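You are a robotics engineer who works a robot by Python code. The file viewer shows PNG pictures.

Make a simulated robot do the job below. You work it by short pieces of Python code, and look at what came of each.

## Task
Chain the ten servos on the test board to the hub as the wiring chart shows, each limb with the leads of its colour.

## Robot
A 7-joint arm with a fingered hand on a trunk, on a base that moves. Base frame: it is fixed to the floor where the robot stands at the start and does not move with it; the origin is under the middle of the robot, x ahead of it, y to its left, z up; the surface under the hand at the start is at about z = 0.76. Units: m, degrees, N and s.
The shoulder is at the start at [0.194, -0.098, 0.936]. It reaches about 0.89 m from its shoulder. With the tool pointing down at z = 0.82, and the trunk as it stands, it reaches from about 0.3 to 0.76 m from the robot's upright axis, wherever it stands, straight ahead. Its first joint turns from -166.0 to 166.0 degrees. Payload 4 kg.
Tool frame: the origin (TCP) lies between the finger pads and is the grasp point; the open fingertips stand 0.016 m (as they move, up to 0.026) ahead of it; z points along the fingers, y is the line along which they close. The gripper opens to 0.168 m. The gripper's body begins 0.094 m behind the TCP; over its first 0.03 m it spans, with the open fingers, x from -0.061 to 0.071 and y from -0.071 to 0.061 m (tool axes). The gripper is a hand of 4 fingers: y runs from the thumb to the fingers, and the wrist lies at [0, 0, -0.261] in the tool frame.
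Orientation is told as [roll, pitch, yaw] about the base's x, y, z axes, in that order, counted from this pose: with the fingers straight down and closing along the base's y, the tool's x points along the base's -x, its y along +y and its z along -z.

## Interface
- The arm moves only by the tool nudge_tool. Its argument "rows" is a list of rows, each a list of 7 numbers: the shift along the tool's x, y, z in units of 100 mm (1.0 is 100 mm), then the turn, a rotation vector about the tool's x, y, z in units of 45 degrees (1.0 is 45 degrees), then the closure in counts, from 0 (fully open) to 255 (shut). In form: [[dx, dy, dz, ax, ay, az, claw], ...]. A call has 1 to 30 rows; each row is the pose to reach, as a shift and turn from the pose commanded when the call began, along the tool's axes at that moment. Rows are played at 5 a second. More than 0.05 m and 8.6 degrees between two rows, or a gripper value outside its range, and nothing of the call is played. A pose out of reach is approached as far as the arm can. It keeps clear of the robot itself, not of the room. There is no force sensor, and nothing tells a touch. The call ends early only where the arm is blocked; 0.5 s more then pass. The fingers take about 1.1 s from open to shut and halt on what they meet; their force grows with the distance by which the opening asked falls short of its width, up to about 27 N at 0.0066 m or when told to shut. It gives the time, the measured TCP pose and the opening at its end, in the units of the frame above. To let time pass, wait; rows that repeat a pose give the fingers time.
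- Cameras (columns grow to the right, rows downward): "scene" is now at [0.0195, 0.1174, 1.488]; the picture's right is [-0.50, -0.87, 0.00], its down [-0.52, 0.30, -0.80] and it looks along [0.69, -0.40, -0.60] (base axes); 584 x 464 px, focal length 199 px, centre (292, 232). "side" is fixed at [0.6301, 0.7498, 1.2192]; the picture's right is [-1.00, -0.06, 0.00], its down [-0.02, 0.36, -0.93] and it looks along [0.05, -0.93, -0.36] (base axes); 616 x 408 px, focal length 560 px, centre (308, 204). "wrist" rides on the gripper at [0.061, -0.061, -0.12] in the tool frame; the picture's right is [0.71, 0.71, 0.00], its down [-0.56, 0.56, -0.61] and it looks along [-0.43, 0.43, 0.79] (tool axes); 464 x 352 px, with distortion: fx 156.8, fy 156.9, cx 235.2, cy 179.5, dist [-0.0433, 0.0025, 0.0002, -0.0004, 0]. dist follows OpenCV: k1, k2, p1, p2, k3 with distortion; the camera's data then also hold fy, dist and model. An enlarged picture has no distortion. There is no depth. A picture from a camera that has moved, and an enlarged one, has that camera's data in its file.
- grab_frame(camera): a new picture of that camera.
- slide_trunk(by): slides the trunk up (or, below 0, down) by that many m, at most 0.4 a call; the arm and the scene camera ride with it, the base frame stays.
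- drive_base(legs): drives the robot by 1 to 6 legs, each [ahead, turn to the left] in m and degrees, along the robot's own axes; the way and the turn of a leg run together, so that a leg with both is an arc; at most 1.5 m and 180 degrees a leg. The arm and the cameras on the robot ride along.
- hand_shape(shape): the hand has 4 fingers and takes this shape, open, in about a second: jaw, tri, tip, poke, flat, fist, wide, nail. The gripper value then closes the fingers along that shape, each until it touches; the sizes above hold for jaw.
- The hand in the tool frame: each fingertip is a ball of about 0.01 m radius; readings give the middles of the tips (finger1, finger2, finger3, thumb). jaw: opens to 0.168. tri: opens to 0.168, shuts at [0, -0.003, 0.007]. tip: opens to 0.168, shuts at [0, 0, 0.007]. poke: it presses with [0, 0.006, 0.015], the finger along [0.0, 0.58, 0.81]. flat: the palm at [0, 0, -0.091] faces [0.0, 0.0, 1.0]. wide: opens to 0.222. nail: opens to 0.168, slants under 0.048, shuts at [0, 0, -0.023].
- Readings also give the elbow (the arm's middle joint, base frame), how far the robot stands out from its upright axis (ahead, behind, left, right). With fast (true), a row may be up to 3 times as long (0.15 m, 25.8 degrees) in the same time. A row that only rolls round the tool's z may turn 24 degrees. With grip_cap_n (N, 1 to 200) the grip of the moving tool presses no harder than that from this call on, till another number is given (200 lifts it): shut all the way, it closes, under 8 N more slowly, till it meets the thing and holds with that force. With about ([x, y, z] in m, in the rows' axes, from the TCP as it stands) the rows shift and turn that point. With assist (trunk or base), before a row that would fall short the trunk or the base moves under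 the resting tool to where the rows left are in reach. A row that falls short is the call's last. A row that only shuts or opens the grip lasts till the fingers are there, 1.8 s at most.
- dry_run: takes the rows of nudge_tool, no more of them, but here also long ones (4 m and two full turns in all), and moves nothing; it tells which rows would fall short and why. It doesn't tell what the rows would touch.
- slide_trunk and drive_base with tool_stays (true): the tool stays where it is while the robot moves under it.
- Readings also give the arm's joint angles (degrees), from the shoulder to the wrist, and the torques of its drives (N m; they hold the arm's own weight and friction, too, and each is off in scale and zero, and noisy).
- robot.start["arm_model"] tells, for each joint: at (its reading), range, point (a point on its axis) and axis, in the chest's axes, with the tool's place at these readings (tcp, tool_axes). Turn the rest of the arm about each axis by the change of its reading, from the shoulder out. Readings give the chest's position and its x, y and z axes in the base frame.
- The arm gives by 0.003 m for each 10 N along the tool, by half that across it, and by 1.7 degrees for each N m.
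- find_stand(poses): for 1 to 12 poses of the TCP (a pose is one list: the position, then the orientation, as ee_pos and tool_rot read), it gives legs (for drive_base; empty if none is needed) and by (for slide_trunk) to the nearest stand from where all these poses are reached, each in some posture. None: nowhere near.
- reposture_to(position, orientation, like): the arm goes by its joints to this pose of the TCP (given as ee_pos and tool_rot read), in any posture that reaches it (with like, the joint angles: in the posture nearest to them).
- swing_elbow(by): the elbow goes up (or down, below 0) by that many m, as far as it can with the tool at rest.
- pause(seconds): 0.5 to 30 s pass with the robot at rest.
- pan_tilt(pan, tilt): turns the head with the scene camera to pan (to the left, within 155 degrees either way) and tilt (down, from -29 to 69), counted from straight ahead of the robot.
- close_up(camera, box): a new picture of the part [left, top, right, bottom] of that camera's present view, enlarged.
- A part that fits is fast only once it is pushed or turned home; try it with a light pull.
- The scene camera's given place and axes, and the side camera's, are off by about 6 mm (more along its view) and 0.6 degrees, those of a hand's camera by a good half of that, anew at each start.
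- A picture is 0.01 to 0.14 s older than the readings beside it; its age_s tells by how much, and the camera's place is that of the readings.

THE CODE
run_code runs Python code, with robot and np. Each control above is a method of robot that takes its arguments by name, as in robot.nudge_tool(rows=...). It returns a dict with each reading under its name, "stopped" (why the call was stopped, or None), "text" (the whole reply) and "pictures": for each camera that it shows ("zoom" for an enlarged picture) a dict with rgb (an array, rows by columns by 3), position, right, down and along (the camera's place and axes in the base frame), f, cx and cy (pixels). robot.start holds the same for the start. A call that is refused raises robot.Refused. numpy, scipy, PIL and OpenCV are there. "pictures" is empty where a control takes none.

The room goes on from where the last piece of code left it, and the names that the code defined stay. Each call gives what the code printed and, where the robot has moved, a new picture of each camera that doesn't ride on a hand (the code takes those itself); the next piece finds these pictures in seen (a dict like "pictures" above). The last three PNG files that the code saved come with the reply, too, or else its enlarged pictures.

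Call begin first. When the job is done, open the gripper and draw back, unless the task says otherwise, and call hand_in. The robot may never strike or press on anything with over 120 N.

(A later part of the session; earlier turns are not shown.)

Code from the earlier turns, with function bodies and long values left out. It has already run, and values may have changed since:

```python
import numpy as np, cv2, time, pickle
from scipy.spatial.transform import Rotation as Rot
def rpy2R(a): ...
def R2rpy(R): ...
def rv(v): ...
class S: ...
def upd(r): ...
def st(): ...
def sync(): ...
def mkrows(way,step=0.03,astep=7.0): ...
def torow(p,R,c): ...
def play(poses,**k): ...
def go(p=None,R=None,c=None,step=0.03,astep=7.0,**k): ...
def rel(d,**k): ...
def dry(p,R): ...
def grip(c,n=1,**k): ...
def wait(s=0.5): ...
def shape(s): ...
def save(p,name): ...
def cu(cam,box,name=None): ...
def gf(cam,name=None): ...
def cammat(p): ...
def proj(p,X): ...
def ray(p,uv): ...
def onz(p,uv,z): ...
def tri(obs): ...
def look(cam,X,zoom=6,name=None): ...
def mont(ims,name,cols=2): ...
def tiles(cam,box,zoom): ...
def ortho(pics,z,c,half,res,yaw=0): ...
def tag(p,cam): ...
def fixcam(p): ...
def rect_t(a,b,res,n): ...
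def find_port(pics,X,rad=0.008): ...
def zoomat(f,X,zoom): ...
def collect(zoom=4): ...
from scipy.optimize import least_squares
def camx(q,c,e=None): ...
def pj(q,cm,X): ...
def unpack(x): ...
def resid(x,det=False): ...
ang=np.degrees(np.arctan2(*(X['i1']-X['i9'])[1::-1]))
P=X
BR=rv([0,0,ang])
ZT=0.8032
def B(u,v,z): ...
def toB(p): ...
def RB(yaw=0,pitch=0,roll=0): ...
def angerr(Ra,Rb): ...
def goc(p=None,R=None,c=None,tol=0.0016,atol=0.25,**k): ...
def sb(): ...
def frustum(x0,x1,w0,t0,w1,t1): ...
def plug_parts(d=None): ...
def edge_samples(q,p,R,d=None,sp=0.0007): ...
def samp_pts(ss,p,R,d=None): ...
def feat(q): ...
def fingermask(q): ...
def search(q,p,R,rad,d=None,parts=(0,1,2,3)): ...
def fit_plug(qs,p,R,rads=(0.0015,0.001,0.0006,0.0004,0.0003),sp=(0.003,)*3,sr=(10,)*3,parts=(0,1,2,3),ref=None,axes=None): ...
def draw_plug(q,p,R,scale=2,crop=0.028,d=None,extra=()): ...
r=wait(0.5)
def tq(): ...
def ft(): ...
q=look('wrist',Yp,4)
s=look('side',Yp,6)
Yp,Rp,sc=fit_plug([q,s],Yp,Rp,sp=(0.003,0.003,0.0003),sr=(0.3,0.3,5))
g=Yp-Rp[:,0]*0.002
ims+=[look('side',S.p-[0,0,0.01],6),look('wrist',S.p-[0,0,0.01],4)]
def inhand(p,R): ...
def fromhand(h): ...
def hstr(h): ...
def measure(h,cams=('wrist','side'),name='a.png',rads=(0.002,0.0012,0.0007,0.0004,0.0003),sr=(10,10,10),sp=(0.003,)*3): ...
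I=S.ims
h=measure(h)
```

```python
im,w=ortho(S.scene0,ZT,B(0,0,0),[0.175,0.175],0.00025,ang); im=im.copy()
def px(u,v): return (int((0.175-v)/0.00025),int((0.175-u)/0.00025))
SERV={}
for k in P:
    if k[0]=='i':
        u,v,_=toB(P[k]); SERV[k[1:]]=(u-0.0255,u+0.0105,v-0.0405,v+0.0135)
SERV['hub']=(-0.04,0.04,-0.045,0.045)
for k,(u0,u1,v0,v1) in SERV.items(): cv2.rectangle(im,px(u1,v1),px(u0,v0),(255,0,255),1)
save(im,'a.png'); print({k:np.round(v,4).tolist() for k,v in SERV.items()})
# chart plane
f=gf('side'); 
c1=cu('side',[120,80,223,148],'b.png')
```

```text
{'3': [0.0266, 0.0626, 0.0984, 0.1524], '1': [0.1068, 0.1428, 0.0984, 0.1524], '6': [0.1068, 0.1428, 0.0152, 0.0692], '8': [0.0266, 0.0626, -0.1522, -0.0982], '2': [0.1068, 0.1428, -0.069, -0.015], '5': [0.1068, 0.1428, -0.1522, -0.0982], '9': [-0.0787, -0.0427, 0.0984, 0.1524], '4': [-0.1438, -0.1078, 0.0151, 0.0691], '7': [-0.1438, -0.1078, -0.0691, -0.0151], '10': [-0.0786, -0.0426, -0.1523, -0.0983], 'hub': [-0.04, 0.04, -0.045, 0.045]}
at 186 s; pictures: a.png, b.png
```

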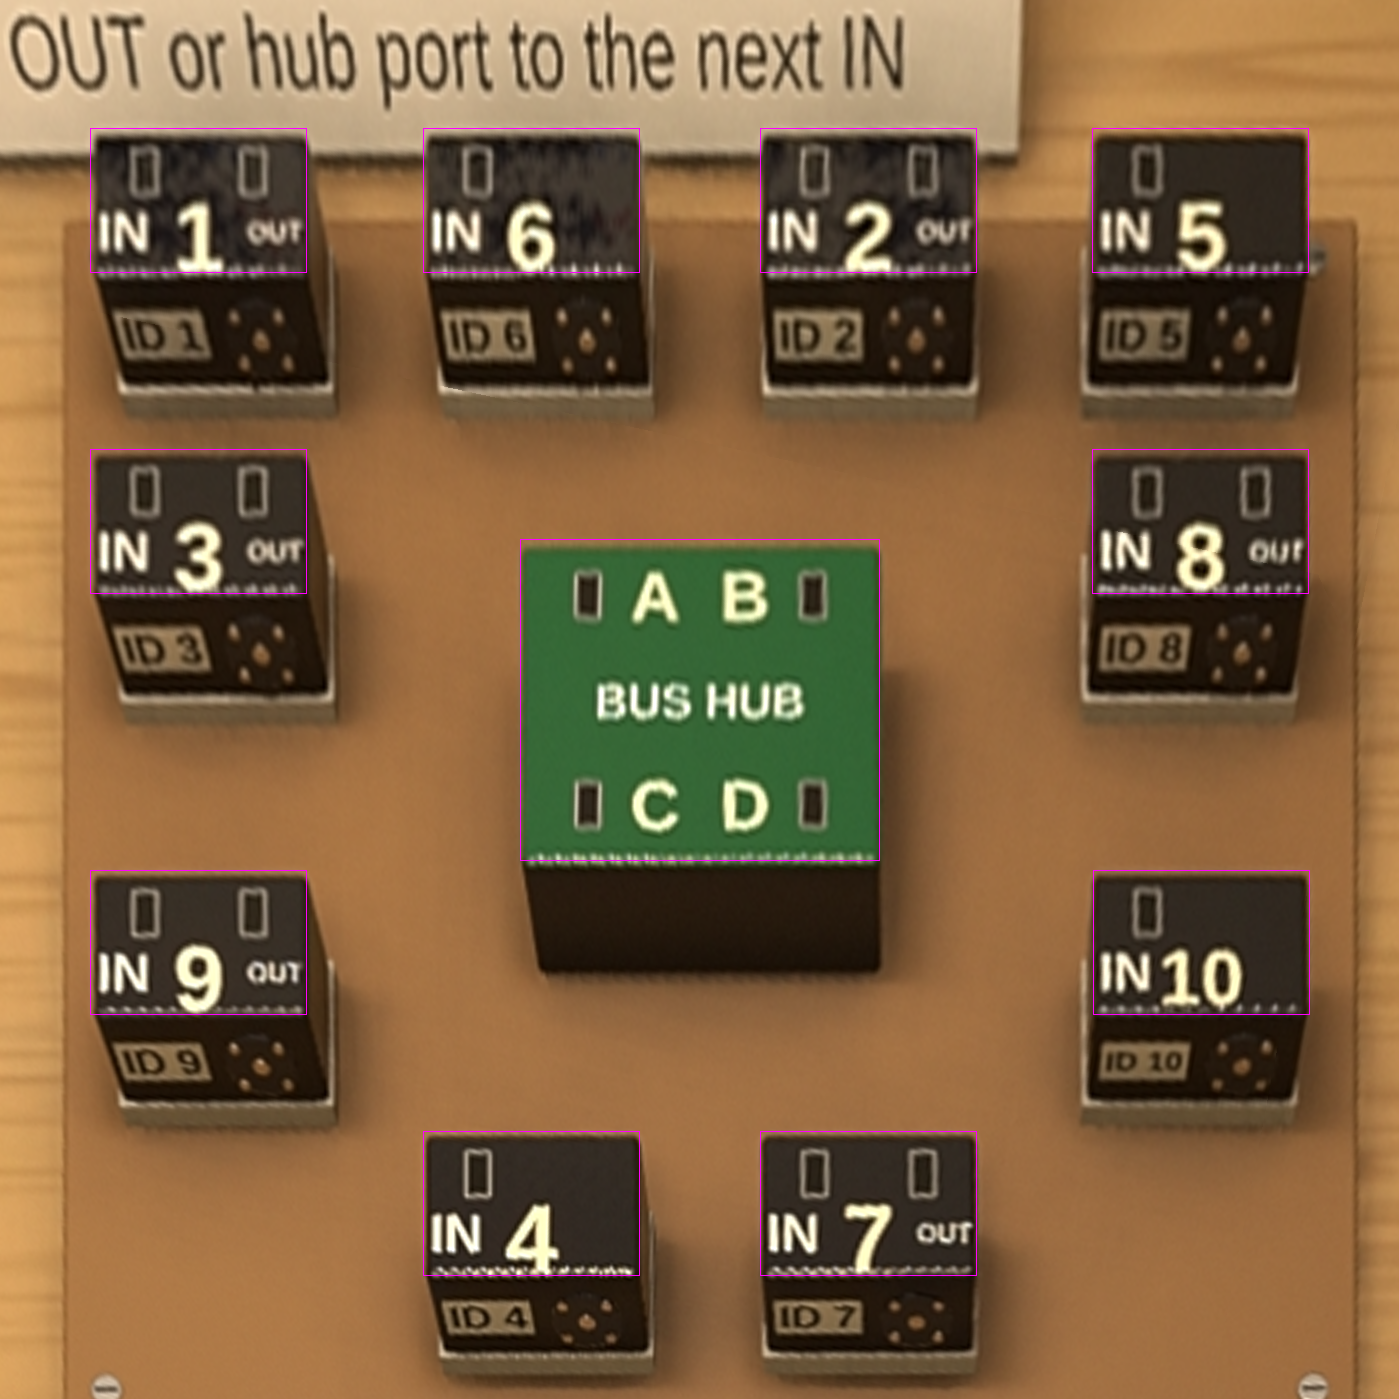

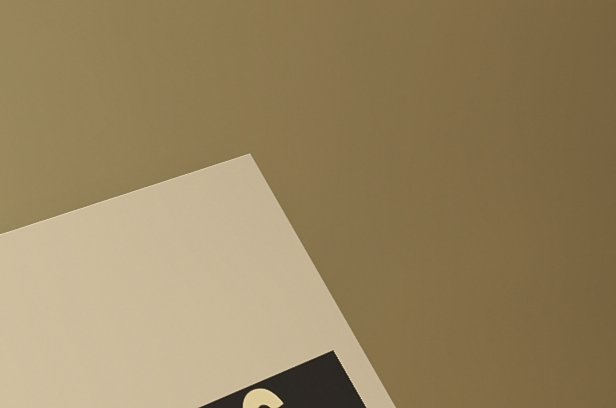

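```python
ct=tri([(c1,(250,154)),(gf('scene'),(256.5,189.5))]); print('chart top',toB(ct[0]),ct[1])
goc(B(-0.0786-0.0125,-0.125,0.835),RB(0),step=0.01,tol=0.001); sb(); print(ft())
ims=[]
for z in (0.822,0.817,0.813,0.809):
    go(B(-0.0786-0.0125,-0.125,z),step=0.002); wait(0.5); print(ft())
    ims+=[look('side',S.p-[0,0,0.01],6),look('wrist',S.p-[0,0,0.012],5)]
mont(ims,'a.png',4)
```

```text
chart top [ 0.3284 -0.0779  1.0255] [0.0006047952614987382, 0.0006047952614985186]
t 190.9 B [-0.0912 -0.1259  0.8353] cmdB [-0.0911 -0.125   0.835 ] rotB [0.  0.  0.1] w 0.0087 q [9.9, 7.2, 10.9, 122.6, 0.0, 46.7, -89.8]
w=8.7 f2=[-0.2 15.5  6.7] th=[  0.3 -13.    7.5] side=[117.7  -6.2] z=0.8353 tq=[-13.55, -4.47]
w=8.7 f2=[-0.2 15.5  6.7] th=[  0.3 -13.    7.5] side=[117.7  -6.2] z=0.8223 tq=[-13.86, -4.2]
w=8.8 f2=[-0.2 15.5  6.7] th=[  0.3 -13.    7.5] side=[117.7  -6.2] z=0.8179 tq=[-13.66, -4.24]
w=8.7 f2=[ 0.4 14.2  5.8] th=[  0.3 -13.    7.5] side=[117.7  -6.2] z=0.8127 tq=[-13.96, -4.67]
w=8.5 f2=[ 0.4 14.2  5.8] th=[  0.7 -12.1   6.7] side=[117.7  -6.2] z=0.8098 tq=[-13.96, -4.58]
at 197 s; pictures: scene, side
```

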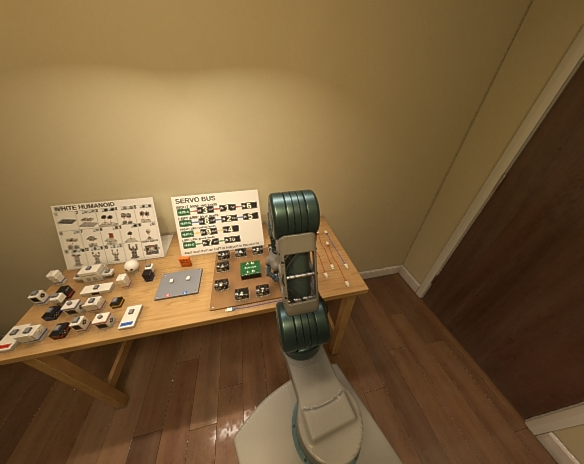

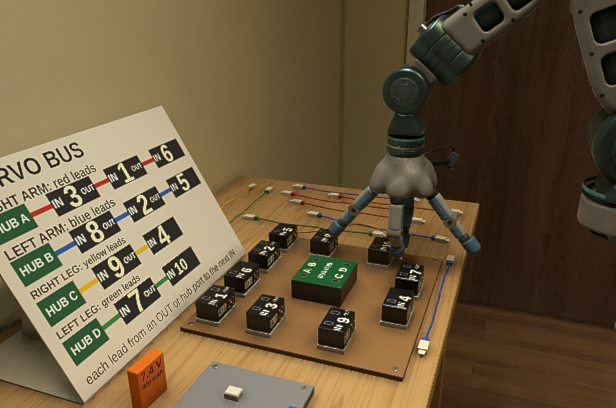

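View /workdir/runs/start0/a.png

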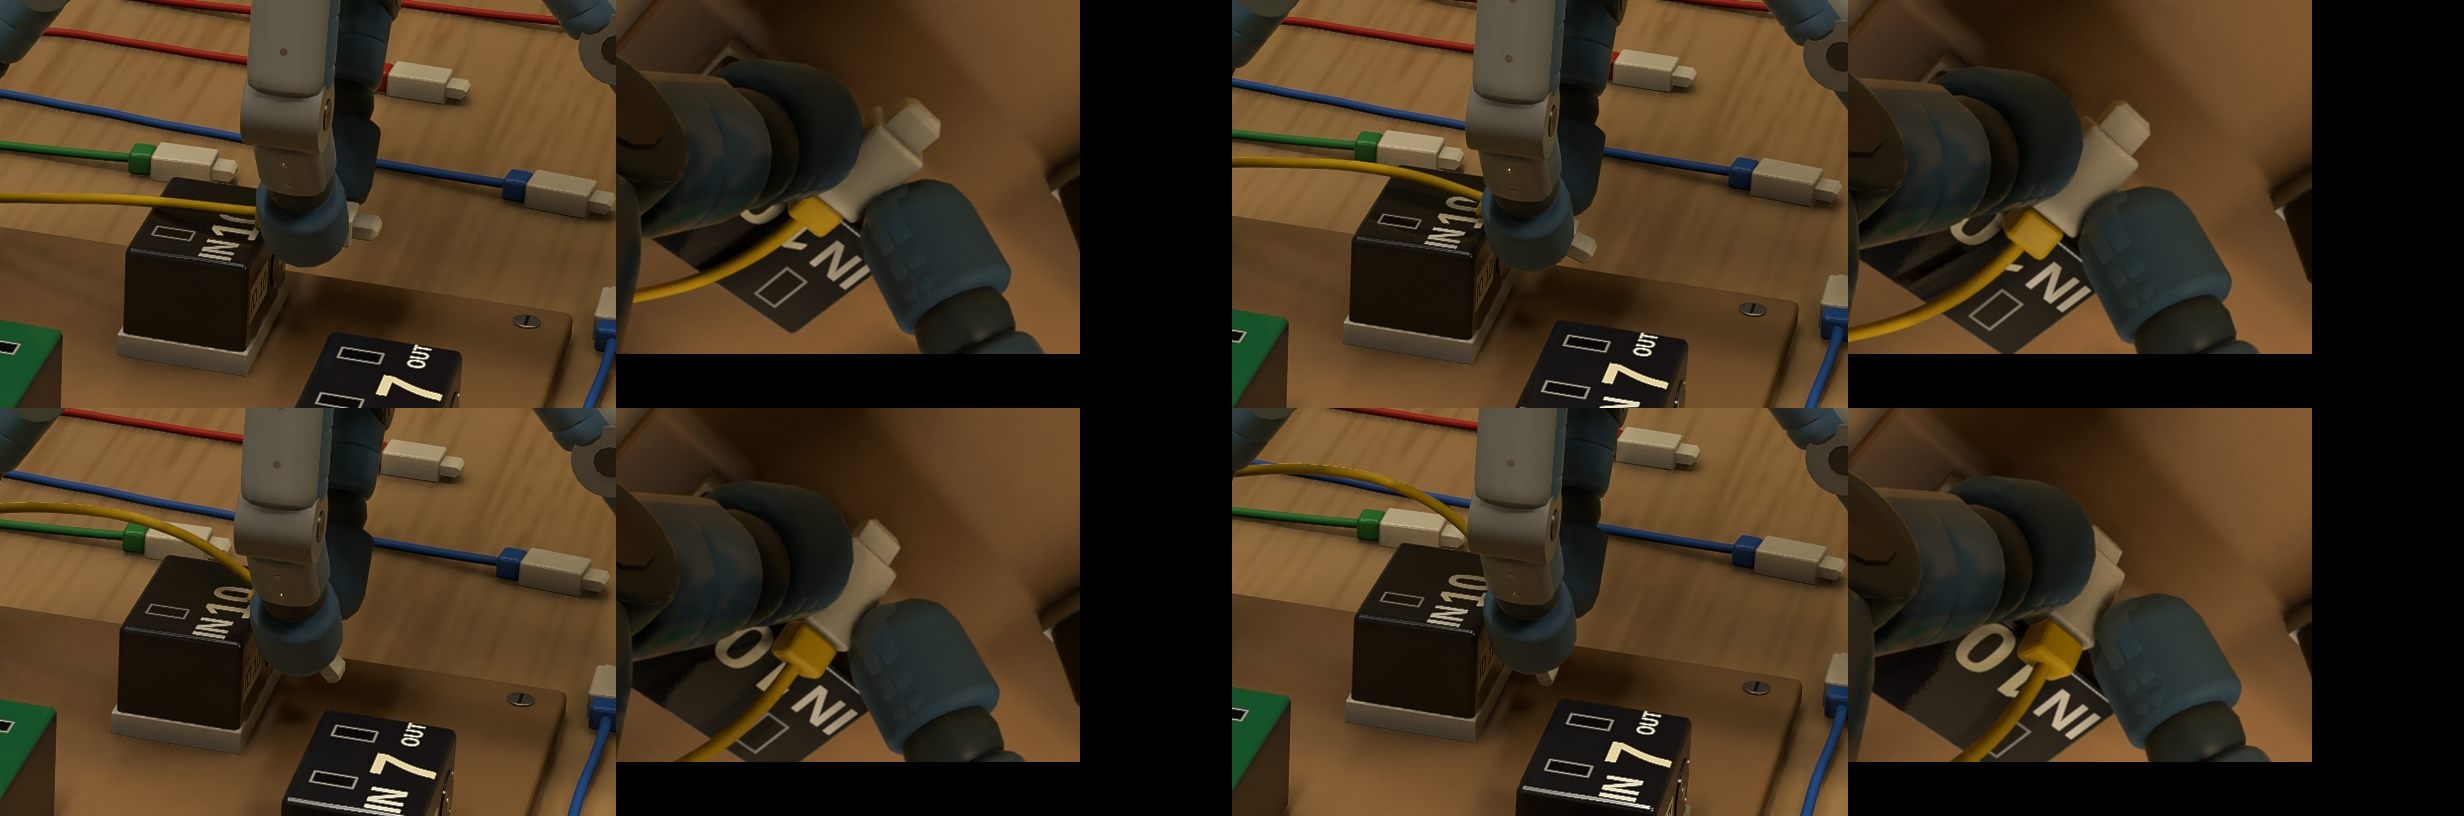

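```python
lib6=r'''
S.corr=None
def fixcam(p):
    pos,M,f,fy=p['raw']; U,_,Vt=np.linalg.svd(M); M=U@Vt
    c=S.cal.get(p['cam'])
    if c is not None:
        pos=pos+M.T@c[:3]; M=Rot.from_rotvec(c[3:6]).as_matrix()@M; p['f']=f*(1+c[6])
        if fy is not None: p['fy']=fy*(1+c[6])
    if p['cam']=='wrist' and S.corr is not None and np.allclose(S.corr[0],p['raw'][0],atol=1e-6):
        pos=pos+S.corr[1]; M=M@S.corr[2].T
    p['position']=pos; p['right'],p['down'],p['along']=M
    return p
# wrist camera in the tool frame (calibrated)
def _wc():
    o=np.array([0.061,-0.061,-0.12]); L=[]; 
    for v in S.views:
        pos,M,_,_=v['raw']; L.append((v['R'].T@(pos-v['p']),M@v['R']))
    pos=np.mean([l[0] for l in L],0); M=np.mean([l[1] for l in L],0); U,_,Vt=np.linalg.svd(M); M=U@Vt; c=S.cal['wrist']
    return pos+M.T@c[:3],Rot.from_rotvec(c[3:6]).as_matrix()@M
WC=_wc()
def toolfromcam(q):
    R=cammat(q).T@WC[1]; return q['position']-R@WC[0],R
S.used=set()
def visible_w(u):
    if not(25<u[0]<440 and 12<u[1]<232): return False
    if u[0]<175 and u[1]>135+max(0,120-u[0])*1.2: return False
    if u[0]>305 and u[1]>30+max(0,375-u[0])*2.2 and u[0]<430: return False
    return True
def localize(nmax=4,verbose=True):
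    """correct the wrist camera (and S.p, S.R) by the ports that it sees"""
    S.corr=None; f=gf('wrist'); obs=[]; pics=[]
    cand=sorted([k for k in P if k not in S.used and (P[k]-f['position'])@f['along']>0.03 and visible_w(proj(f,P[k]))],key=lambda k:np.linalg.norm(P[k]-f['position']))
    for k in cand:
        X=P[k]; inn=[q for q in pics if (np.abs(proj(q,X)-[232,176])<[185,135]).all()]
        if not inn:
            if len(pics)>=nmax+2 or (len(pics)>=nmax and len(obs)>=4): continue
            pics.append(zoomat(f,X,4)); inn=[pics[-1]]
        Y,s,_=find_port(inn[:1],X,rad=0.004)
        if s>0.72: obs.append((k,inn[0],proj(inn[0],Y)))
    if not obs:
        print('localize: no ports'); S.p,S.R=toolfromcam(f); return None
    def rs(e):
        Rm=Rot.from_rotvec(e[3:]).as_matrix()
        return np.r_[np.ravel([(pj(q,(q['position']+e[:3],cammat(q)@Rm.T,q['f']),P[k])-uv)/0.15 for k,q,uv in obs]),e[:3]/0.0006,e[3:]/0.001]
    s=least_squares(rs,np.zeros(6),loss='soft_l1',x_scale=1e-3); e=s.x; cov=np.sqrt(np.diag(np.linalg.inv(s.jac.T@s.jac)))
    S.corr=(f['raw'][0].copy(),e[:3],Rot.from_rotvec(e[3:]).as_matrix()); fixcam(f); S.p,S.R=toolfromcam(f); S.lsig=cov[:3]
    if verbose: print('loc',[k for k,_,_ in obs],'d',(e[:3]*1e3).round(2),'sig',(cov[:3]*1e3).round(2),'res',np.abs(s.fun[:-6]).max().round(1),'tcp-cmd',((S.p-S.cp)@BR*1e3).round(2))
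    return e
def classes(q):
    if 'cl' not in q:
        I=cv2.GaussianBlur(q['rgb'].astype(np.float32),(0,0),1.0)+2; r,g,b=I[...,0],I[...,1],I[...,2]
        br=b/r; gr=g/r
        plug=(br>0.53)&(br<0.93)&(gr>0.79)&(gr<1.02)&(g>38)
        fing=((gr>1.03)&(b>0.8*g))|((gr>0.93)&(br>0.8)&(g<45))
        q['cl']=(plug,cv2.morphologyEx(fing.astype(np.uint8),cv2.MORPH_OPEN,np.ones((3,3),np.uint8))>0)
    return q['cl']
def finger_caps(tp,tR):
    f=np.array(S.r['fingertips']); out=[]
    for i,s in((1,1),(3,-1)):
        d=np.array([0,s*0.57,-0.82]); t=f[i]
        out+=[(t,0.0098),(t+d*0.006,0.0118),(t+d*0.011,0.0128),(t+d*0.016,0.0128),(t+d*0.026,0.009),(t+d*0.036,0.0105),(t+d*0.046,0.0105),(t+d*0.06,0.013)]
    return [(tp+tR@c,r) for c,r in out]
def occluded(q,X,shrink=0.0):
    o=q['position']; D=X-o; L=np.linalg.norm(D,axis=1); D=D/L[:,None]; hid=np.zeros(len(X),bool)
    for c,r in q.get('caps',[]):
        t=D@(c-o); d2=((c-o)**2).sum()-t**2; hh=np.sqrt(np.maximum((r-shrink)**2-d2,0)); hid|=(hh>0)&(t-hh<L+0.0005)
    return hid
_search0=search if '_search0' not in globals() else _search0
def search(q,p,R,rad,d=None,parts=(0,1,2,3)):
    m=_search0(q,p,R,rad,d,parts)
    if m is None: return None
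    ss,tgt,n,w,pxm=m; X,_=samp_pts(ss,p,R,d); w=w*~occluded(q,X)
    plug,fing=classes(q); H,W=plug.shape
    def at(M,U): U=np.clip(U.round().astype(int),0,[W-1,H-1]); return M[U[:,1],U[:,0]]
    a,b=tgt+n*2.5,tgt-n*2.5; body=np.array([s[0]<3 for s in ss])
    w=w*np.where(body,np.where(at(plug,a)|at(plug,b),1,0.15),1)
    if q.get('caps') and not q.get('blue'): w=w*np.where(at(fing,a)|at(fing,b),0.1,1)
    elif q.get('caps'): w=w*np.where(body&(at(fing,a)|at(fing,b)),0.1,1)
    return ss,tgt,n,w,pxm
def draw_plug(q,p,R,scale=2,crop=0.028,d=None,extra=()):
    c=proj(q,p); pxm=q['f']/((p-q['position'])@q['along']); h=crop*pxm; s=220*scale/2/h
    M=np.array([[s,0,-(c[0]-h)*s],[0,s,-(c[1]-h)*s]]); im=cv2.warpAffine(q['rgb'],M,(220*scale,220*scale),flags=cv2.INTER_CUBIC)
    im=(255*(im/255.)**0.65).astype(np.uint8); ss=edge_samples(q,p,R,d); X=samp_pts(ss,p,R,d)[0]; X=X[~occluded(q,X)]
    for u in (np.atleast_2d(proj(q,X)) if len(X) else []): cv2.circle(im,tuple(int(a) for a in ((M@np.r_[u,1])*8).round()),7,(255,0,255),-1,cv2.LINE_AA,3)
    for X in extra: cv2.circle(im,tuple(int(a) for a in ((M@np.r_[proj(q,X),1])*8).round()),14,(0,255,255),-1,cv2.LINE_AA,3)
    return im
def hpose(sgn,pitch,ax=0.001,off=0.005,y=0.0007,zc=0.0065):
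    """plug in the tool frame: nose first toward sgn*x, pitched down; ax: centre ahead of the pinch; off: below it"""
    a=np.radians(pitch); x=np.array([sgn*np.cos(a),0,np.sin(a)]); z=np.array([sgn*np.sin(a),0,-np.cos(a)])
    return np.array([0,y,zc])+x*ax-z*off,np.c_[x,np.cross(z,x),z]
def hparams(h,sgn):
    x,z=h[1][:,0],h[1][:,2]; d=h[0]-[0,0,0.0065]
    return dict(pitch=round(float(np.degrees(np.arctan2(x[2],sgn*x[0]))),1),ax=round(float((d*[1,0,1])@x),4),off=round(float(-(d*[1,0,1])@z),4),y=round(float(d[1]),4))
def hstr(h): return f'{hparams(h,S.sgn)} skew {np.degrees(np.arcsin(h[1][1,0])):.1f} roll {np.degrees(np.arcsin(h[1][1,2])):.1f}'
S.blue=False
def shots(p,cams=('wrist','side')):
    qs=[look(c,p,5 if c=='wrist' else 6) for c in cams]
    for q in qs: q['caps']=finger_caps(S.p,S.R); q['blue']=S.blue
    return qs
def refit(qs,h,dp=(0,),dax=(0,),doff=(0,),sr=(5,10,5),sp=(0.003,0.0015,0.003),name='a.png',rads=(0.0015,0.0009,0.0005,0.0003)):
    p0,Ra=fromhand(h); best=None; piv=S.p+S.R@[0,0,0.0065]
    for a in dp:
        Rm=Rot.from_rotvec(Ra[:,1]*np.radians(a)).as_matrix()
        for b in dax:
            for c in doff:
                R=Rm@Ra; p=piv+Rm@(p0-piv)+R[:,0]*b-R[:,2]*c
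                p,R,sc=fit_plug(qs,p,R,rads=rads,sr=sr,sp=sp)
                if best is None or sum(sc)>sum(best[2]): best=(p,R,sc,S.fitcov)
    p,R,sc,cov=best; h=inhand(p,R); print(hstr(h),sc,cov.round(2)); S.h=h; S.pl=(p,R)
    S.qs=qs; S.ims=[draw_plug(q,p,R,2) for q in qs]
    if name: mont(S.ims,name,3)
    return h
def measure(h=None,cams=('wrist','side'),loc=True,**k):
    h=S.h if h is None else h
    if loc: localize()
    return refit(shots(fromhand(h)[0],cams),h,**k)
'''
open('lib6.py','w').write(lib6); exec(lib6); print(WC)
S.sgn=1; t0=time.time()
h=measure(hpose(1,60),dp=(-10,0,10),doff=(0,-0.002)); print(time.time()-t0)
```

```text
(array([ 0.0587, -0.0591, -0.1183]), array([[ 0.7072,  0.707 , -0.0003],
       [-0.5579,  0.5578, -0.6146],
       [-0.4343,  0.4348,  0.7889]]))
loc ['o7'] d [ 0.43 -0.8  -0.26] sig [0.36 0.55 0.57] res 0.1 tcp-cmd [-0.88  1.34  0.1 ]
{'pitch': 61.4, 'ax': 0.0025, 'off': 0.0057, 'y': -0.0001} skew 0.3 roll 0.6 [0.29, 0.03] [0.1  0.12 0.22 1.28 0.33 0.33]
5.998514890670776
at 197 s; pictures: a.png
```

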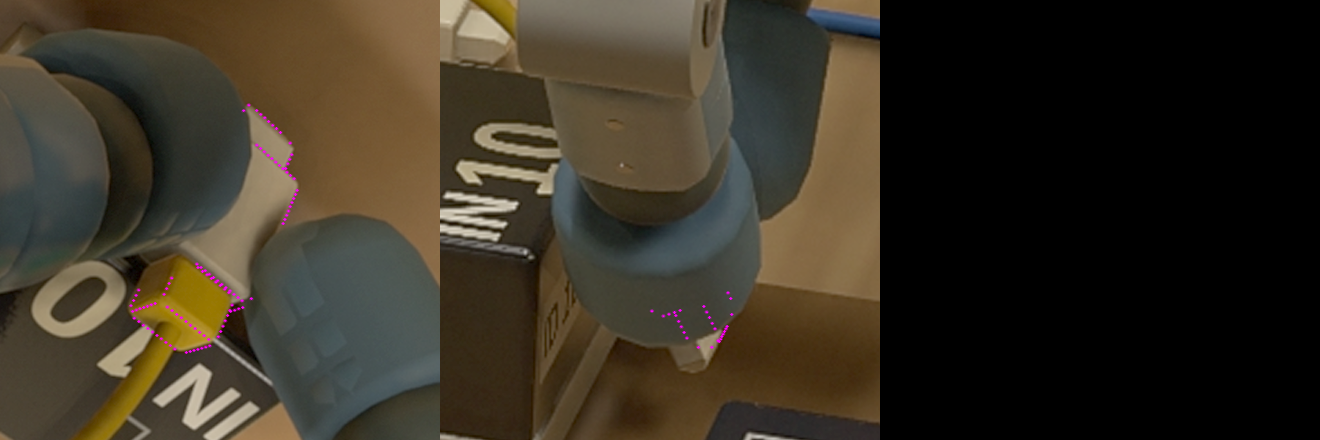

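```python
def refit(qs,h,dp=(0,),dax=(0,),doff=(0,),dray=(0,),sr=(5,10,5),sp=(0.003,0.0015,0.003),name='a.png',rads=(0.0015,0.0009,0.0005,0.0003)):
    p0,Ra=fromhand(h); best=None; piv=S.p+S.R@[0,0,0.0065]; wr=p0-(S.p+S.R@WC[0]); wr/=np.linalg.norm(wr)
    def sco(sc): return sum(np.sqrt(sc))
    for a in dp:
        Rm=Rot.from_rotvec(Ra[:,1]*np.radians(a)).as_matrix()
        for b in dax:
            for c in doff:
                R=Rm@Ra; p=piv+Rm@(p0-piv)+R[:,0]*b-R[:,2]*c
                p,R,sc=fit_plug(qs,p,R,rads=rads,sr=sr,sp=sp)
                if best is None or sco(sc)>sco(best[2]): best=(p,R,sc,S.fitcov)
    pb,Rb=best[:2]
    for d in dray:
        if d==0: continue
        p,R,sc=fit_plug(qs,pb+wr*d,Rb,rads=rads[1:],sr=sr,sp=sp)
        if sco(sc)>sco(best[2]): best=(p,R,sc,S.fitcov)
    p,R,sc,cov=best; h=inhand(p,R); print(hstr(h),sc,cov.round(2)); S.h=h; S.pl=(p,R)
    S.qs=qs; S.ims=[draw_plug(q,p,R,2) for q in qs]
    if name: mont(S.ims,name,3)
    return h
h=refit(S.qs,S.h,dray=(-0.002,0.0015,0.003,0.0045))
```

```text
{'pitch': 59.8, 'ax': 0.0043, 'off': 0.0086, 'y': 0.0014} skew -0.6 roll 1.4 [0.29, 0.05] [0.15 0.13 0.2  1.45 0.35 0.36]
at 197 s; pictures: a.png
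```

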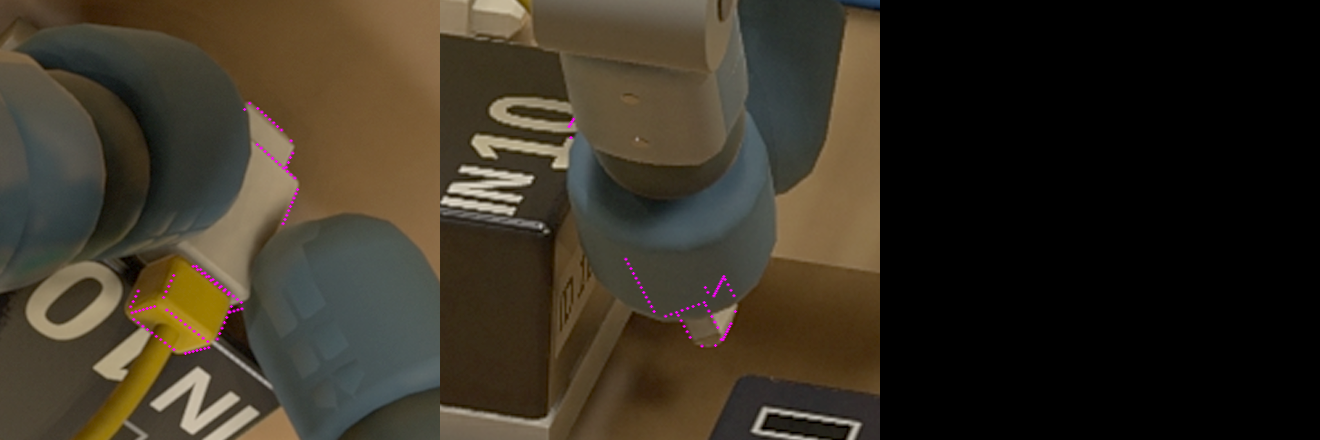

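```python
go(B(-0.093,-0.125,0.85),step=0.004); wait(1); print(ft())
h=measure(dray=(-0.003,-0.0015,0.0015)); I=S.ims
go(B(-0.025,-0.135,0.85),step=0.008); wait(2); print(ft())
h=measure(dray=(-0.003,-0.0015,0.0015)); mont(I+S.ims,'a.png')
cu('side',[240,130,480,290],'b.png');
```

```text
w=0.0 f2=[0.  8.8 7. ] th=[-0.4 -6.4  7. ] side=[112.   -3.4] z=0.8479 tq=[-12.96, -4.51]
loc ['o7', 'i7', 'D', 'B'] d [ 0.13 -0.18  0.37] sig [0.15 0.22 0.25] res 2.3 tcp-cmd [-0.37  0.38 -0.82]
{'pitch': 58.3, 'ax': 0.0054, 'off': 0.0101, 'y': 0.0015} skew 0.0 roll 1.7 [0.02, 0.03] [0.37 0.44 0.49 3.8  0.99 2.27]
w=0.0 f2=[0.  8.8 7. ] th=[-0.4 -6.4  7. ] side=[111.5  -2.3] z=0.8497 tq=[-17.08, -4.9]
loc ['i10', 'i8', 'D'] d [ 0.3  -0.94  0.28] sig [0.16 0.16 0.19] res 0.5 tcp-cmd [ 0.46  1.19 -1.33]
{'pitch': 57.0, 'ax': 0.0054, 'off': 0.0109, 'y': 0.0012} skew 1.2 roll 2.7 [0.02, 0.02] [0.17 0.52 0.36 3.75 1.29 2.13]
at 205 s; pictures: scene, side, a.png, b.png
```

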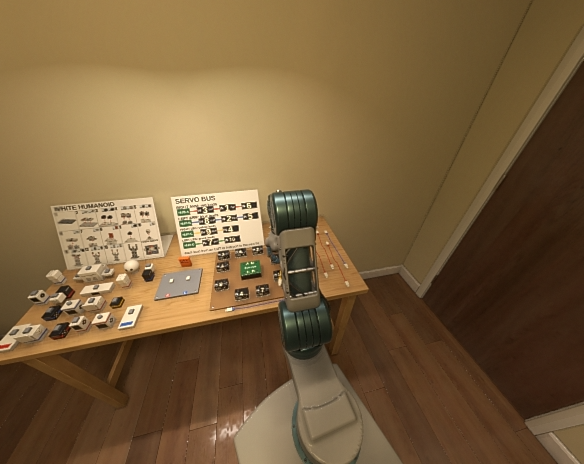

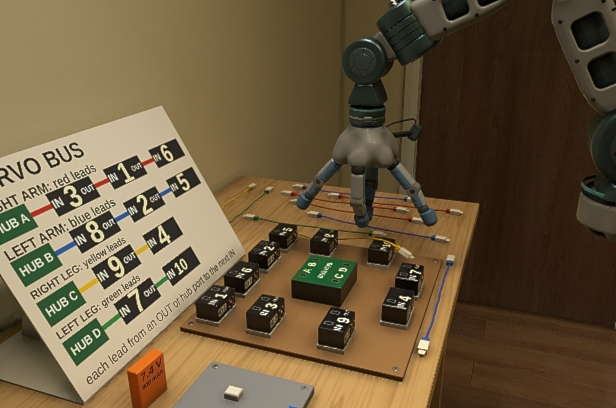

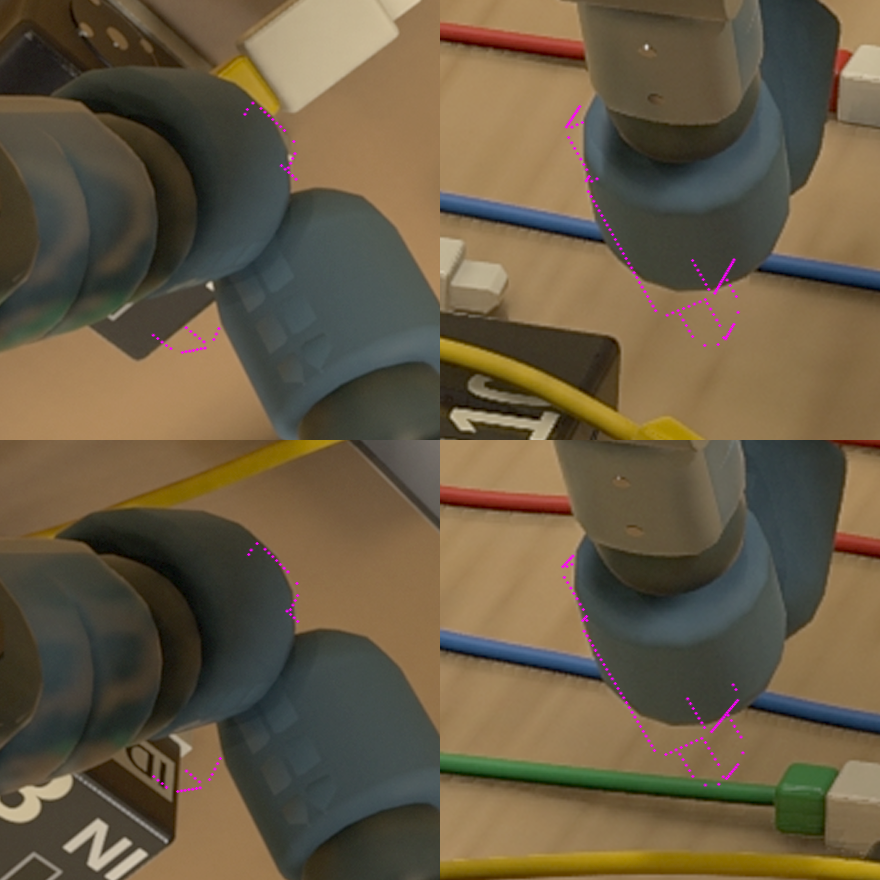

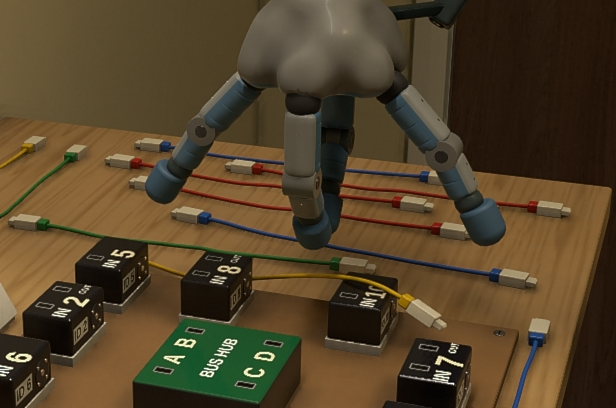

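```python
grip(210); goc(B(-0.10,-0.135,0.85),RB(0))
localize()
X0=B(-0.107,-0.13,0.787)
qs=shots(X0); mont(qs,'a.png'); print([proj(q,X0) for q in qs])
```

```text
loc ['i10', 'o7', 'i7', 'D', 'B'] d [-0.09 -0.39 -1.12] sig [0.14 0.19 0.17] res 0.7 tcp-cmd [-0.98  1.9  -1.02]
[array([233.4884, 181.5149]), array([309.9114, 208.1137])]
at 208 s; pictures: scene, side, a.png
```

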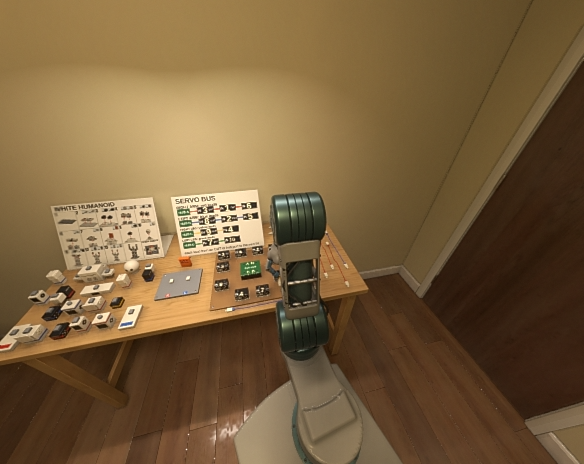

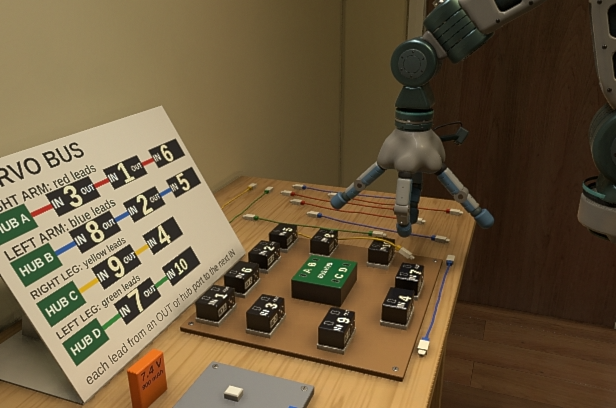

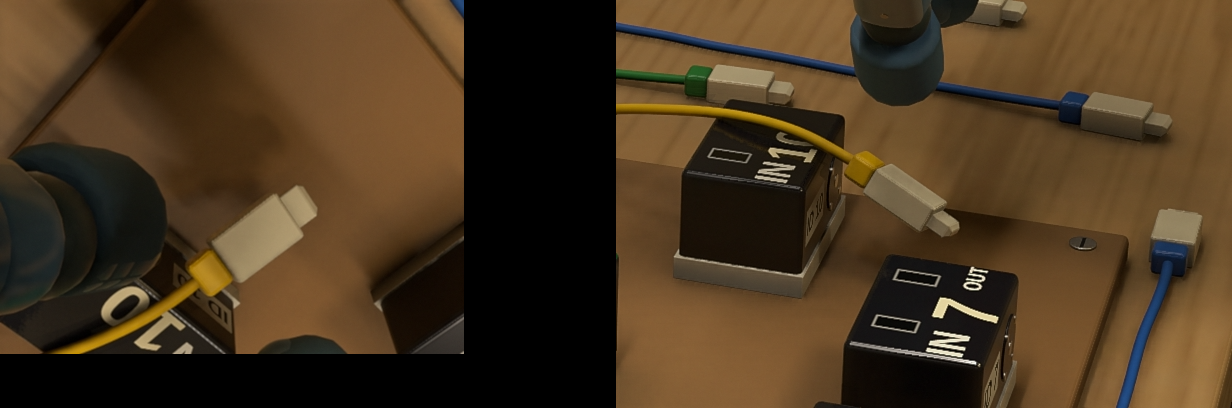

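```python
lib7=r'''
def frame_from_axis(x,roll=0):
    x=x/np.linalg.norm(x); y=np.cross([0,0,1],x); y/=np.linalg.norm(y); return np.c_[x,y,np.cross(x,y)]@rv([roll,0,0])
def pstr(p,R):
    Rb=BR.T@R; x=Rb[:,0]
    return f'B {toB(p)} heading {np.degrees(np.arctan2(x[1],x[0])):.1f} down {np.degrees(-np.arcsin(x[2])):.1f} roll {np.degrees(np.arcsin(Rb[2,1])):.1f} wide {Rb[:,1].round(3)}'
def fit_clicks(qs,nose,tail,rolls=(0,),name='a.png'):
    a,e1=tri(list(zip(qs,nose))); b,e2=tri(list(zip(qs,tail))); best=None
    for r in rolls:
        p,R,sc=fit_plug(qs,(a+b)/2,frame_from_axis(a-b,r),sr=(20,10,10))
        if best is None or sum(sc)>sum(best[2]): best=(p,R,sc)
    p,R,sc=best; print('len',round(np.linalg.norm(a-b),4),pstr(p,R),sc); S.pl=(p,R); S.qs=qs
    S.ims=[draw_plug(q,p,R,2) for q in qs]; mont(S.ims,name,3); return p,R
def tool_for(R,sgn,tilt=0):
    """upright tool whose y is the plug's wide axis and whose sgn*x is toward the nose"""
    y=R[:,1].copy(); y[2]=0; y/=np.linalg.norm(y); z=np.array([0,0,-1.]); x=np.cross(y,z)
    if x@R[:,0]*sgn<0: x,y=-x,-y
    return np.c_[x,y,z]@rv([0,tilt,0])
def hand_spheres(p,R,side=(0.124,-0.013),half=0.022):
    out=[]
    for s in(1,-1):
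        t=np.array([s*side[0],0,side[1]]); b=np.array([s*0.035,0,-0.105]); d=(b-t)/np.linalg.norm(b-t)
        out+=[('side%+d'%s,t,0.0105)]+[('side%+d'%s,t+d*l,0.013) for l in np.arange(0.008,0.12,0.012)]
        t=np.array([0,s*half,0.007]); d=np.array([0,s*0.55,-0.83])
        out+=[('pinch%+d'%s,t,0.0095)]+[('pinch%+d'%s,t+d*l,0.013) for l in np.arange(0.009,0.07,0.01)]
    out+=[('palm',np.array([0,0,-0.135]),0.06),('cam',np.array([0.066,-0.066,-0.13]),0.035),('wrist',np.array([0,0,-0.26]),0.06)]
    return [(n,p+R@c,r) for n,c,r in out]
def clearance(p,R,show=0.008,**k):
    boxes={'s'+n:(b[0],b[1],b[2],b[3],0.76,ZT) for n,b in SERV.items()}
    boxes['board']=(-0.16,0.16,-0.169,0.169,0.76,0.769); boxes['table']=(-0.2,0.45,-0.49,1,0.7,0.761)
    for n in S.used: u,v,_=toB(P[n]); boxes['plug_'+n]=(u-0.0065,u+0.0065,v-0.004,v+0.004,ZT,ZT+0.029)
    res={}
    for n,c,r in hand_spheres(p,R,**k):
        c=toB(c)
        for bn,b in boxes.items():
            d=np.linalg.norm(np.maximum(0,np.maximum(np.array(b[0::2])-c,c-np.array(b[1::2]))))-r; res[n,bn]=min(res.get((n,bn),9),d)
        a=np.array([0.178,0.761]); e=np.array([0.3284,1.0255])-a; t=np.clip((c[[0,2]]-a)@e/(e@e),0,1)
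        d=np.hypot(np.linalg.norm(c[[0,2]]-a-t*e),max(0,-0.082-c[1]))-r; res[n,'chart']=min(res.get((n,'chart'),9),d)
    return {f'{a}/{b}':round(d*1e3,1) for (a,b),d in res.items() if d<show}
'''
open('lib7.py','w').write(lib7); exec(lib7)
p,R=fit_clicks(qs,[(310,196),(339,229)],[(197,283),(234,158)],rolls=(-10,0,10))
Rt=tool_for(R,1); g=p-R[:,0]*0.003+[0,0,0.0068]; print(toB(g),R2rpy(BR.T@Rt),clearance(g,Rt))
```

```text
len 0.0355 B [-0.1026 -0.1187  0.7952] heading 165.5 down 22.3 roll -13.3 wide [-0.151 -0.961 -0.231] [0.45, 0.64]
[-0.0999 -0.1194  0.8032] [ 0.      0.     -8.9031] {'pinch+1/s10': np.float64(5.0), 'side-1/s8': np.float64(3.1)}
at 208 s; pictures: a.png
```

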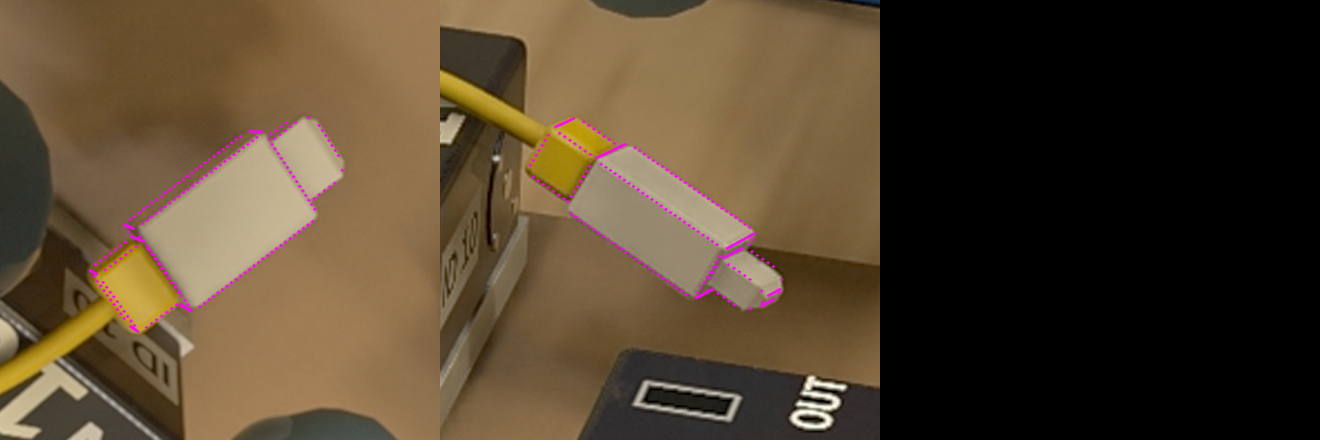

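```python
lib8=r'''
def tool_for(R,sgn,tilt=0):
    """tool whose y is the plug's wide axis, z as far down as it goes; tilt>0 lifts the finger on the cable's side"""
    y=R[:,1].copy(); z=np.array([0,0,-1.]); z=z-y*(z@y); z/=np.linalg.norm(z); x=np.cross(y,z)
    if x@R[:,0]*sgn<0: x,y=-x,-y
    return np.c_[x,y,z]@rv([0,-sgn*tilt,0])
def vsync(verbose=True):
    e=localize(verbose=verbose)
    if e is not None:
        S.cp=S.p.copy()
        if np.linalg.norm(angerr(S.R,S.cR))>0.5: S.cR=S.R.copy()
PZ=np.array([0,0,0.0068])
'''
open('lib8.py','w').write(lib8); exec(lib8)
Rt=tool_for(R,1,4); g=p-R[:,0]*0.003-Rt@PZ; print(toB(g),R2rpy(BR.T@Rt),clearance(g,Rt,side=(0.117,-0.006)))
goc(g-Rt[:,2]*0.025,Rt,c=208); vsync()
go(g,Rt,step=0.005); wait(0.5); localize()
h=refit(shots(p),inhand(p,R),sr=(10,10,10),sp=(0.002,)*3); I=S.ims
```

```text
[-0.1006 -0.1208  0.803 ] [13.3738 -3.8919 -9.8276] {'pinch+1/s10': np.float64(6.4)}
loc ['i10', 'o7', 'i7', 'D', 'i8', 'B'] d [ 0.23  0.1  -0.78] sig [0.1  0.16 0.18] res 1.1 tcp-cmd [-1.27  0.85 -1.13]
loc ['i10', 'o7', 'D'] d [ 0.33  0.69 -0.35] sig [0.13 0.16 0.14] res 0.4 tcp-cmd [0.88 0.05 0.29]
{'pitch': 20.7, 'ax': 0.0042, 'off': -0.0002, 'y': -0.0003} skew 1.0 roll -0.9 [0.57, 0.26] [0.04 0.06 0.1  0.51 0.52 0.3 ]
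at 211 s; pictures: scene, side, a.png
```

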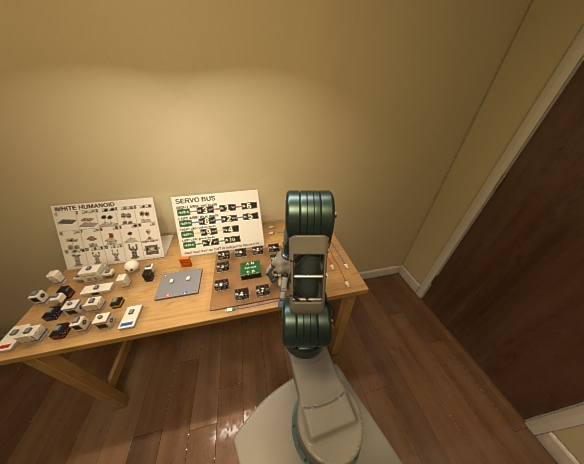

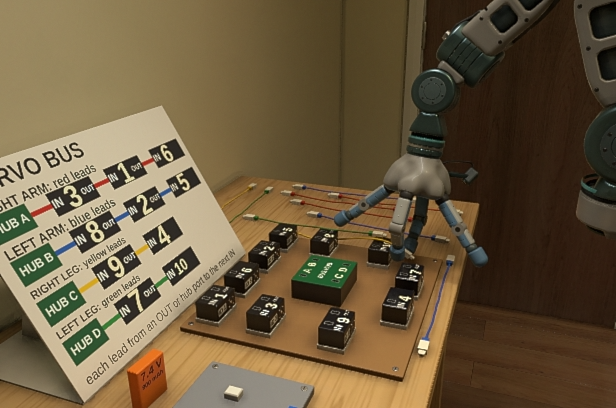

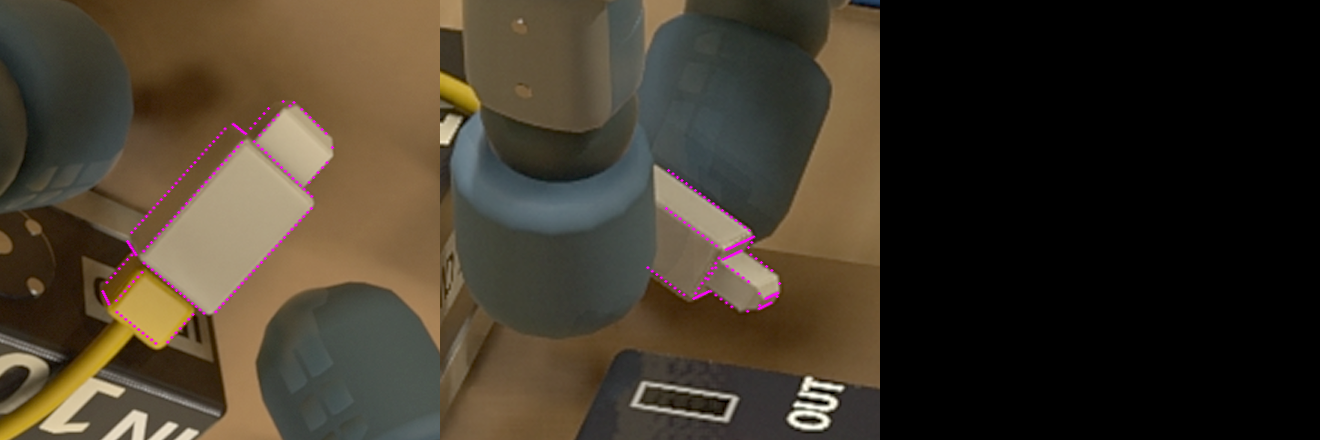

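```python
grip(226); wait(0.5); print(ft())
grip(255,grip_cap_n=3); wait(0.5); print(ft())
h=measure(dray=(-0.0015,0.0015)); I=S.ims
go(B(-0.095,-0.125,0.84),RB(0),step=0.005,astep=3); wait(0.5); print(ft())
h=measure(dray=(-0.0015,0.0015)); mont(I+S.ims,'a.png')
```

```text
w=19.6 f2=[-0.2 18.9  7.8] th=[  0.1 -19.1   6.7] side=[123.5 -12.6] z=0.8032 tq=[-12.64, -3.96]
w=8.6 f2=[ 0.3 13.8  7.5] th=[  0.2 -13.3   6.8] side=[112.9  -4.5] z=0.8032 tq=[-12.54, -3.81]
loc ['i10', 'o7'] d [ 0.32  0.74 -0.31] sig [0.16 0.18 0.16] res 0.2 tcp-cmd [0.89 0.04 0.32]
{'pitch': 21.4, 'ax': 0.0043, 'off': -0.0001, 'y': -0.0002} skew -0.1 roll 1.2 [0.39, 0.23] [0.04 0.08 0.14 0.73 0.66 0.36]
w=9.3 f2=[ 0.3 13.8  7.5] th=[  0.2 -13.3   6.8] side=[111.7  -2.9] z=0.8410 tq=[-13.26, -4.56]
loc ['o7', 'i7', 'D'] d [ 0.63 -0.15  0.54] sig [0.17 0.22 0.24] res 0.1 tcp-cmd [ 1.16 -0.55  0.68]
{'pitch': 15.5, 'ax': 0.0041, 'off': 0.0008, 'y': 0.0} skew 0.0 roll -4.6 [0.45, 0.21] [0.03 0.07 0.12 0.8  0.52 0.28]
at 216 s; pictures: scene, side, a.png
```

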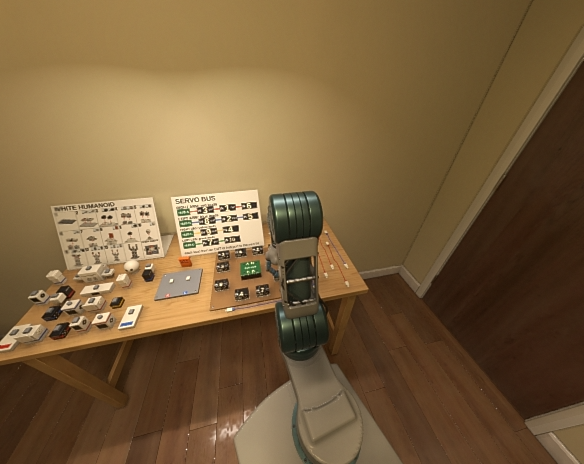

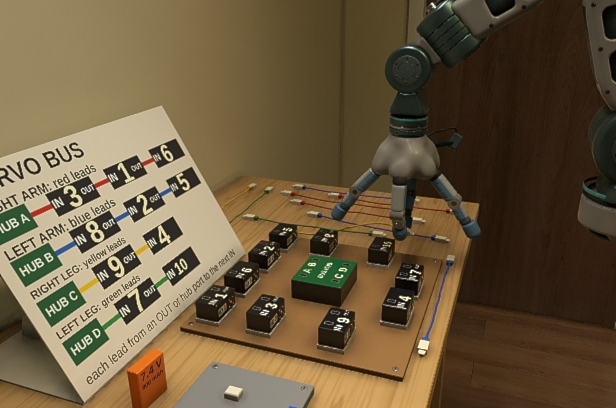

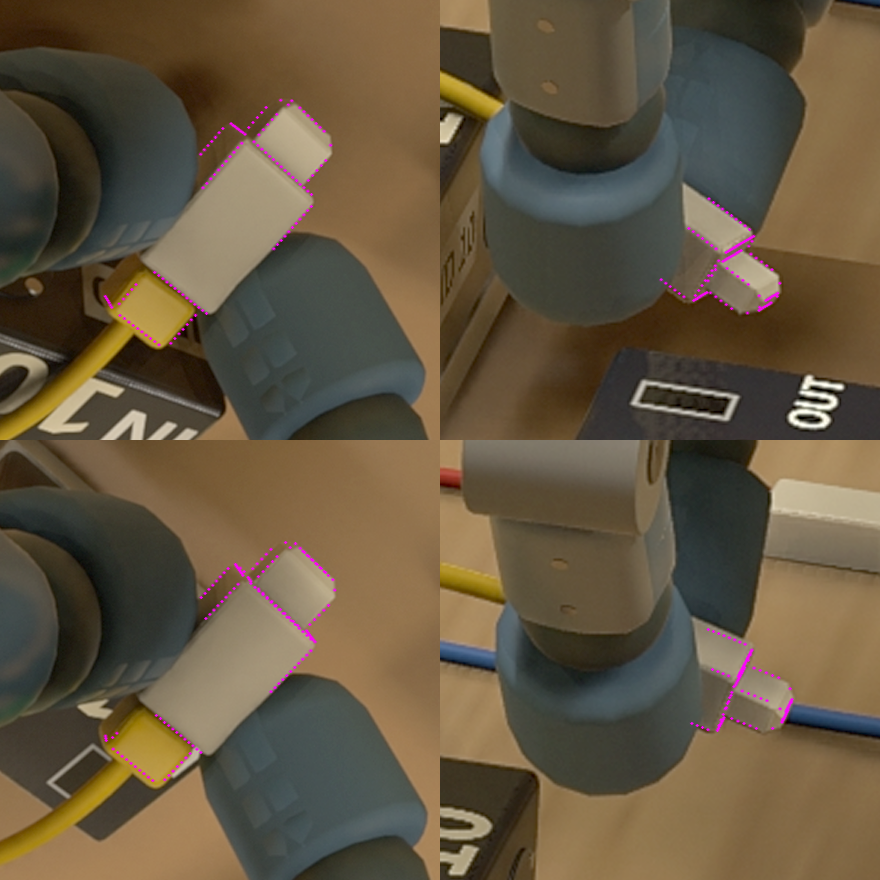

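```python
wait(5); print(ft()); h=measure(loc=False)
wait(10); print(ft()); h=measure(loc=False); I=S.ims
grip(255,grip_cap_n=10); wait(1); print(ft()); h=measure(loc=False,dray=(-0.0015,0.0015))
wait(10); print(ft()); h=measure(loc=False); mont(I+S.ims,'a.png')
```

```text
w=9.3 f2=[ 0.3 13.8  7.5] th=[  0.2 -13.3   6.8] side=[111.7  -2.9] z=0.8410 tq=[-13.0, -4.35]
{'pitch': 15.7, 'ax': 0.0055, 'off': 0.0007, 'y': -0.0009} skew -0.1 roll -4.5 [0.41, 0.18] [0.03 0.07 0.13 0.79 0.6  0.31]
w=7.9 f2=[ 0.3 13.8  7.5] th=[  0.2 -13.3   6.8] side=[111.7  -2.9] z=0.8410 tq=[-13.13, -4.6]
{'pitch': 17.0, 'ax': 0.0056, 'off': 0.0006, 'y': -0.001} skew 0.0 roll -3.0 [0.39, 0.19] [0.04 0.08 0.15 0.8  0.64 0.31]
w=8.2 f2=[ 0.  13.   6.1] th=[  0.2 -13.3   6.8] side=[97.2  4.8] z=0.8410 tq=[-13.06, -4.58]
{'pitch': 15.1, 'ax': 0.0055, 'off': 0.0007, 'y': -0.0011} skew -0.5 roll -3.8 [0.41, 0.22] [0.03 0.08 0.12 0.83 0.51 0.3 ]
w=8.2 f2=[ 0.  13.   6.1] th=[  0.2 -13.3   6.8] side=[97.2  4.8] z=0.8410 tq=[-13.12, -4.63]
{'pitch': 15.1, 'ax': 0.0055, 'off': 0.0007, 'y': -0.0011} skew -0.5 roll -3.7 [0.41, 0.21] [0.03 0.08 0.12 0.81 0.52 0.3 ]
at 243 s; pictures: scene, side, a.png
```

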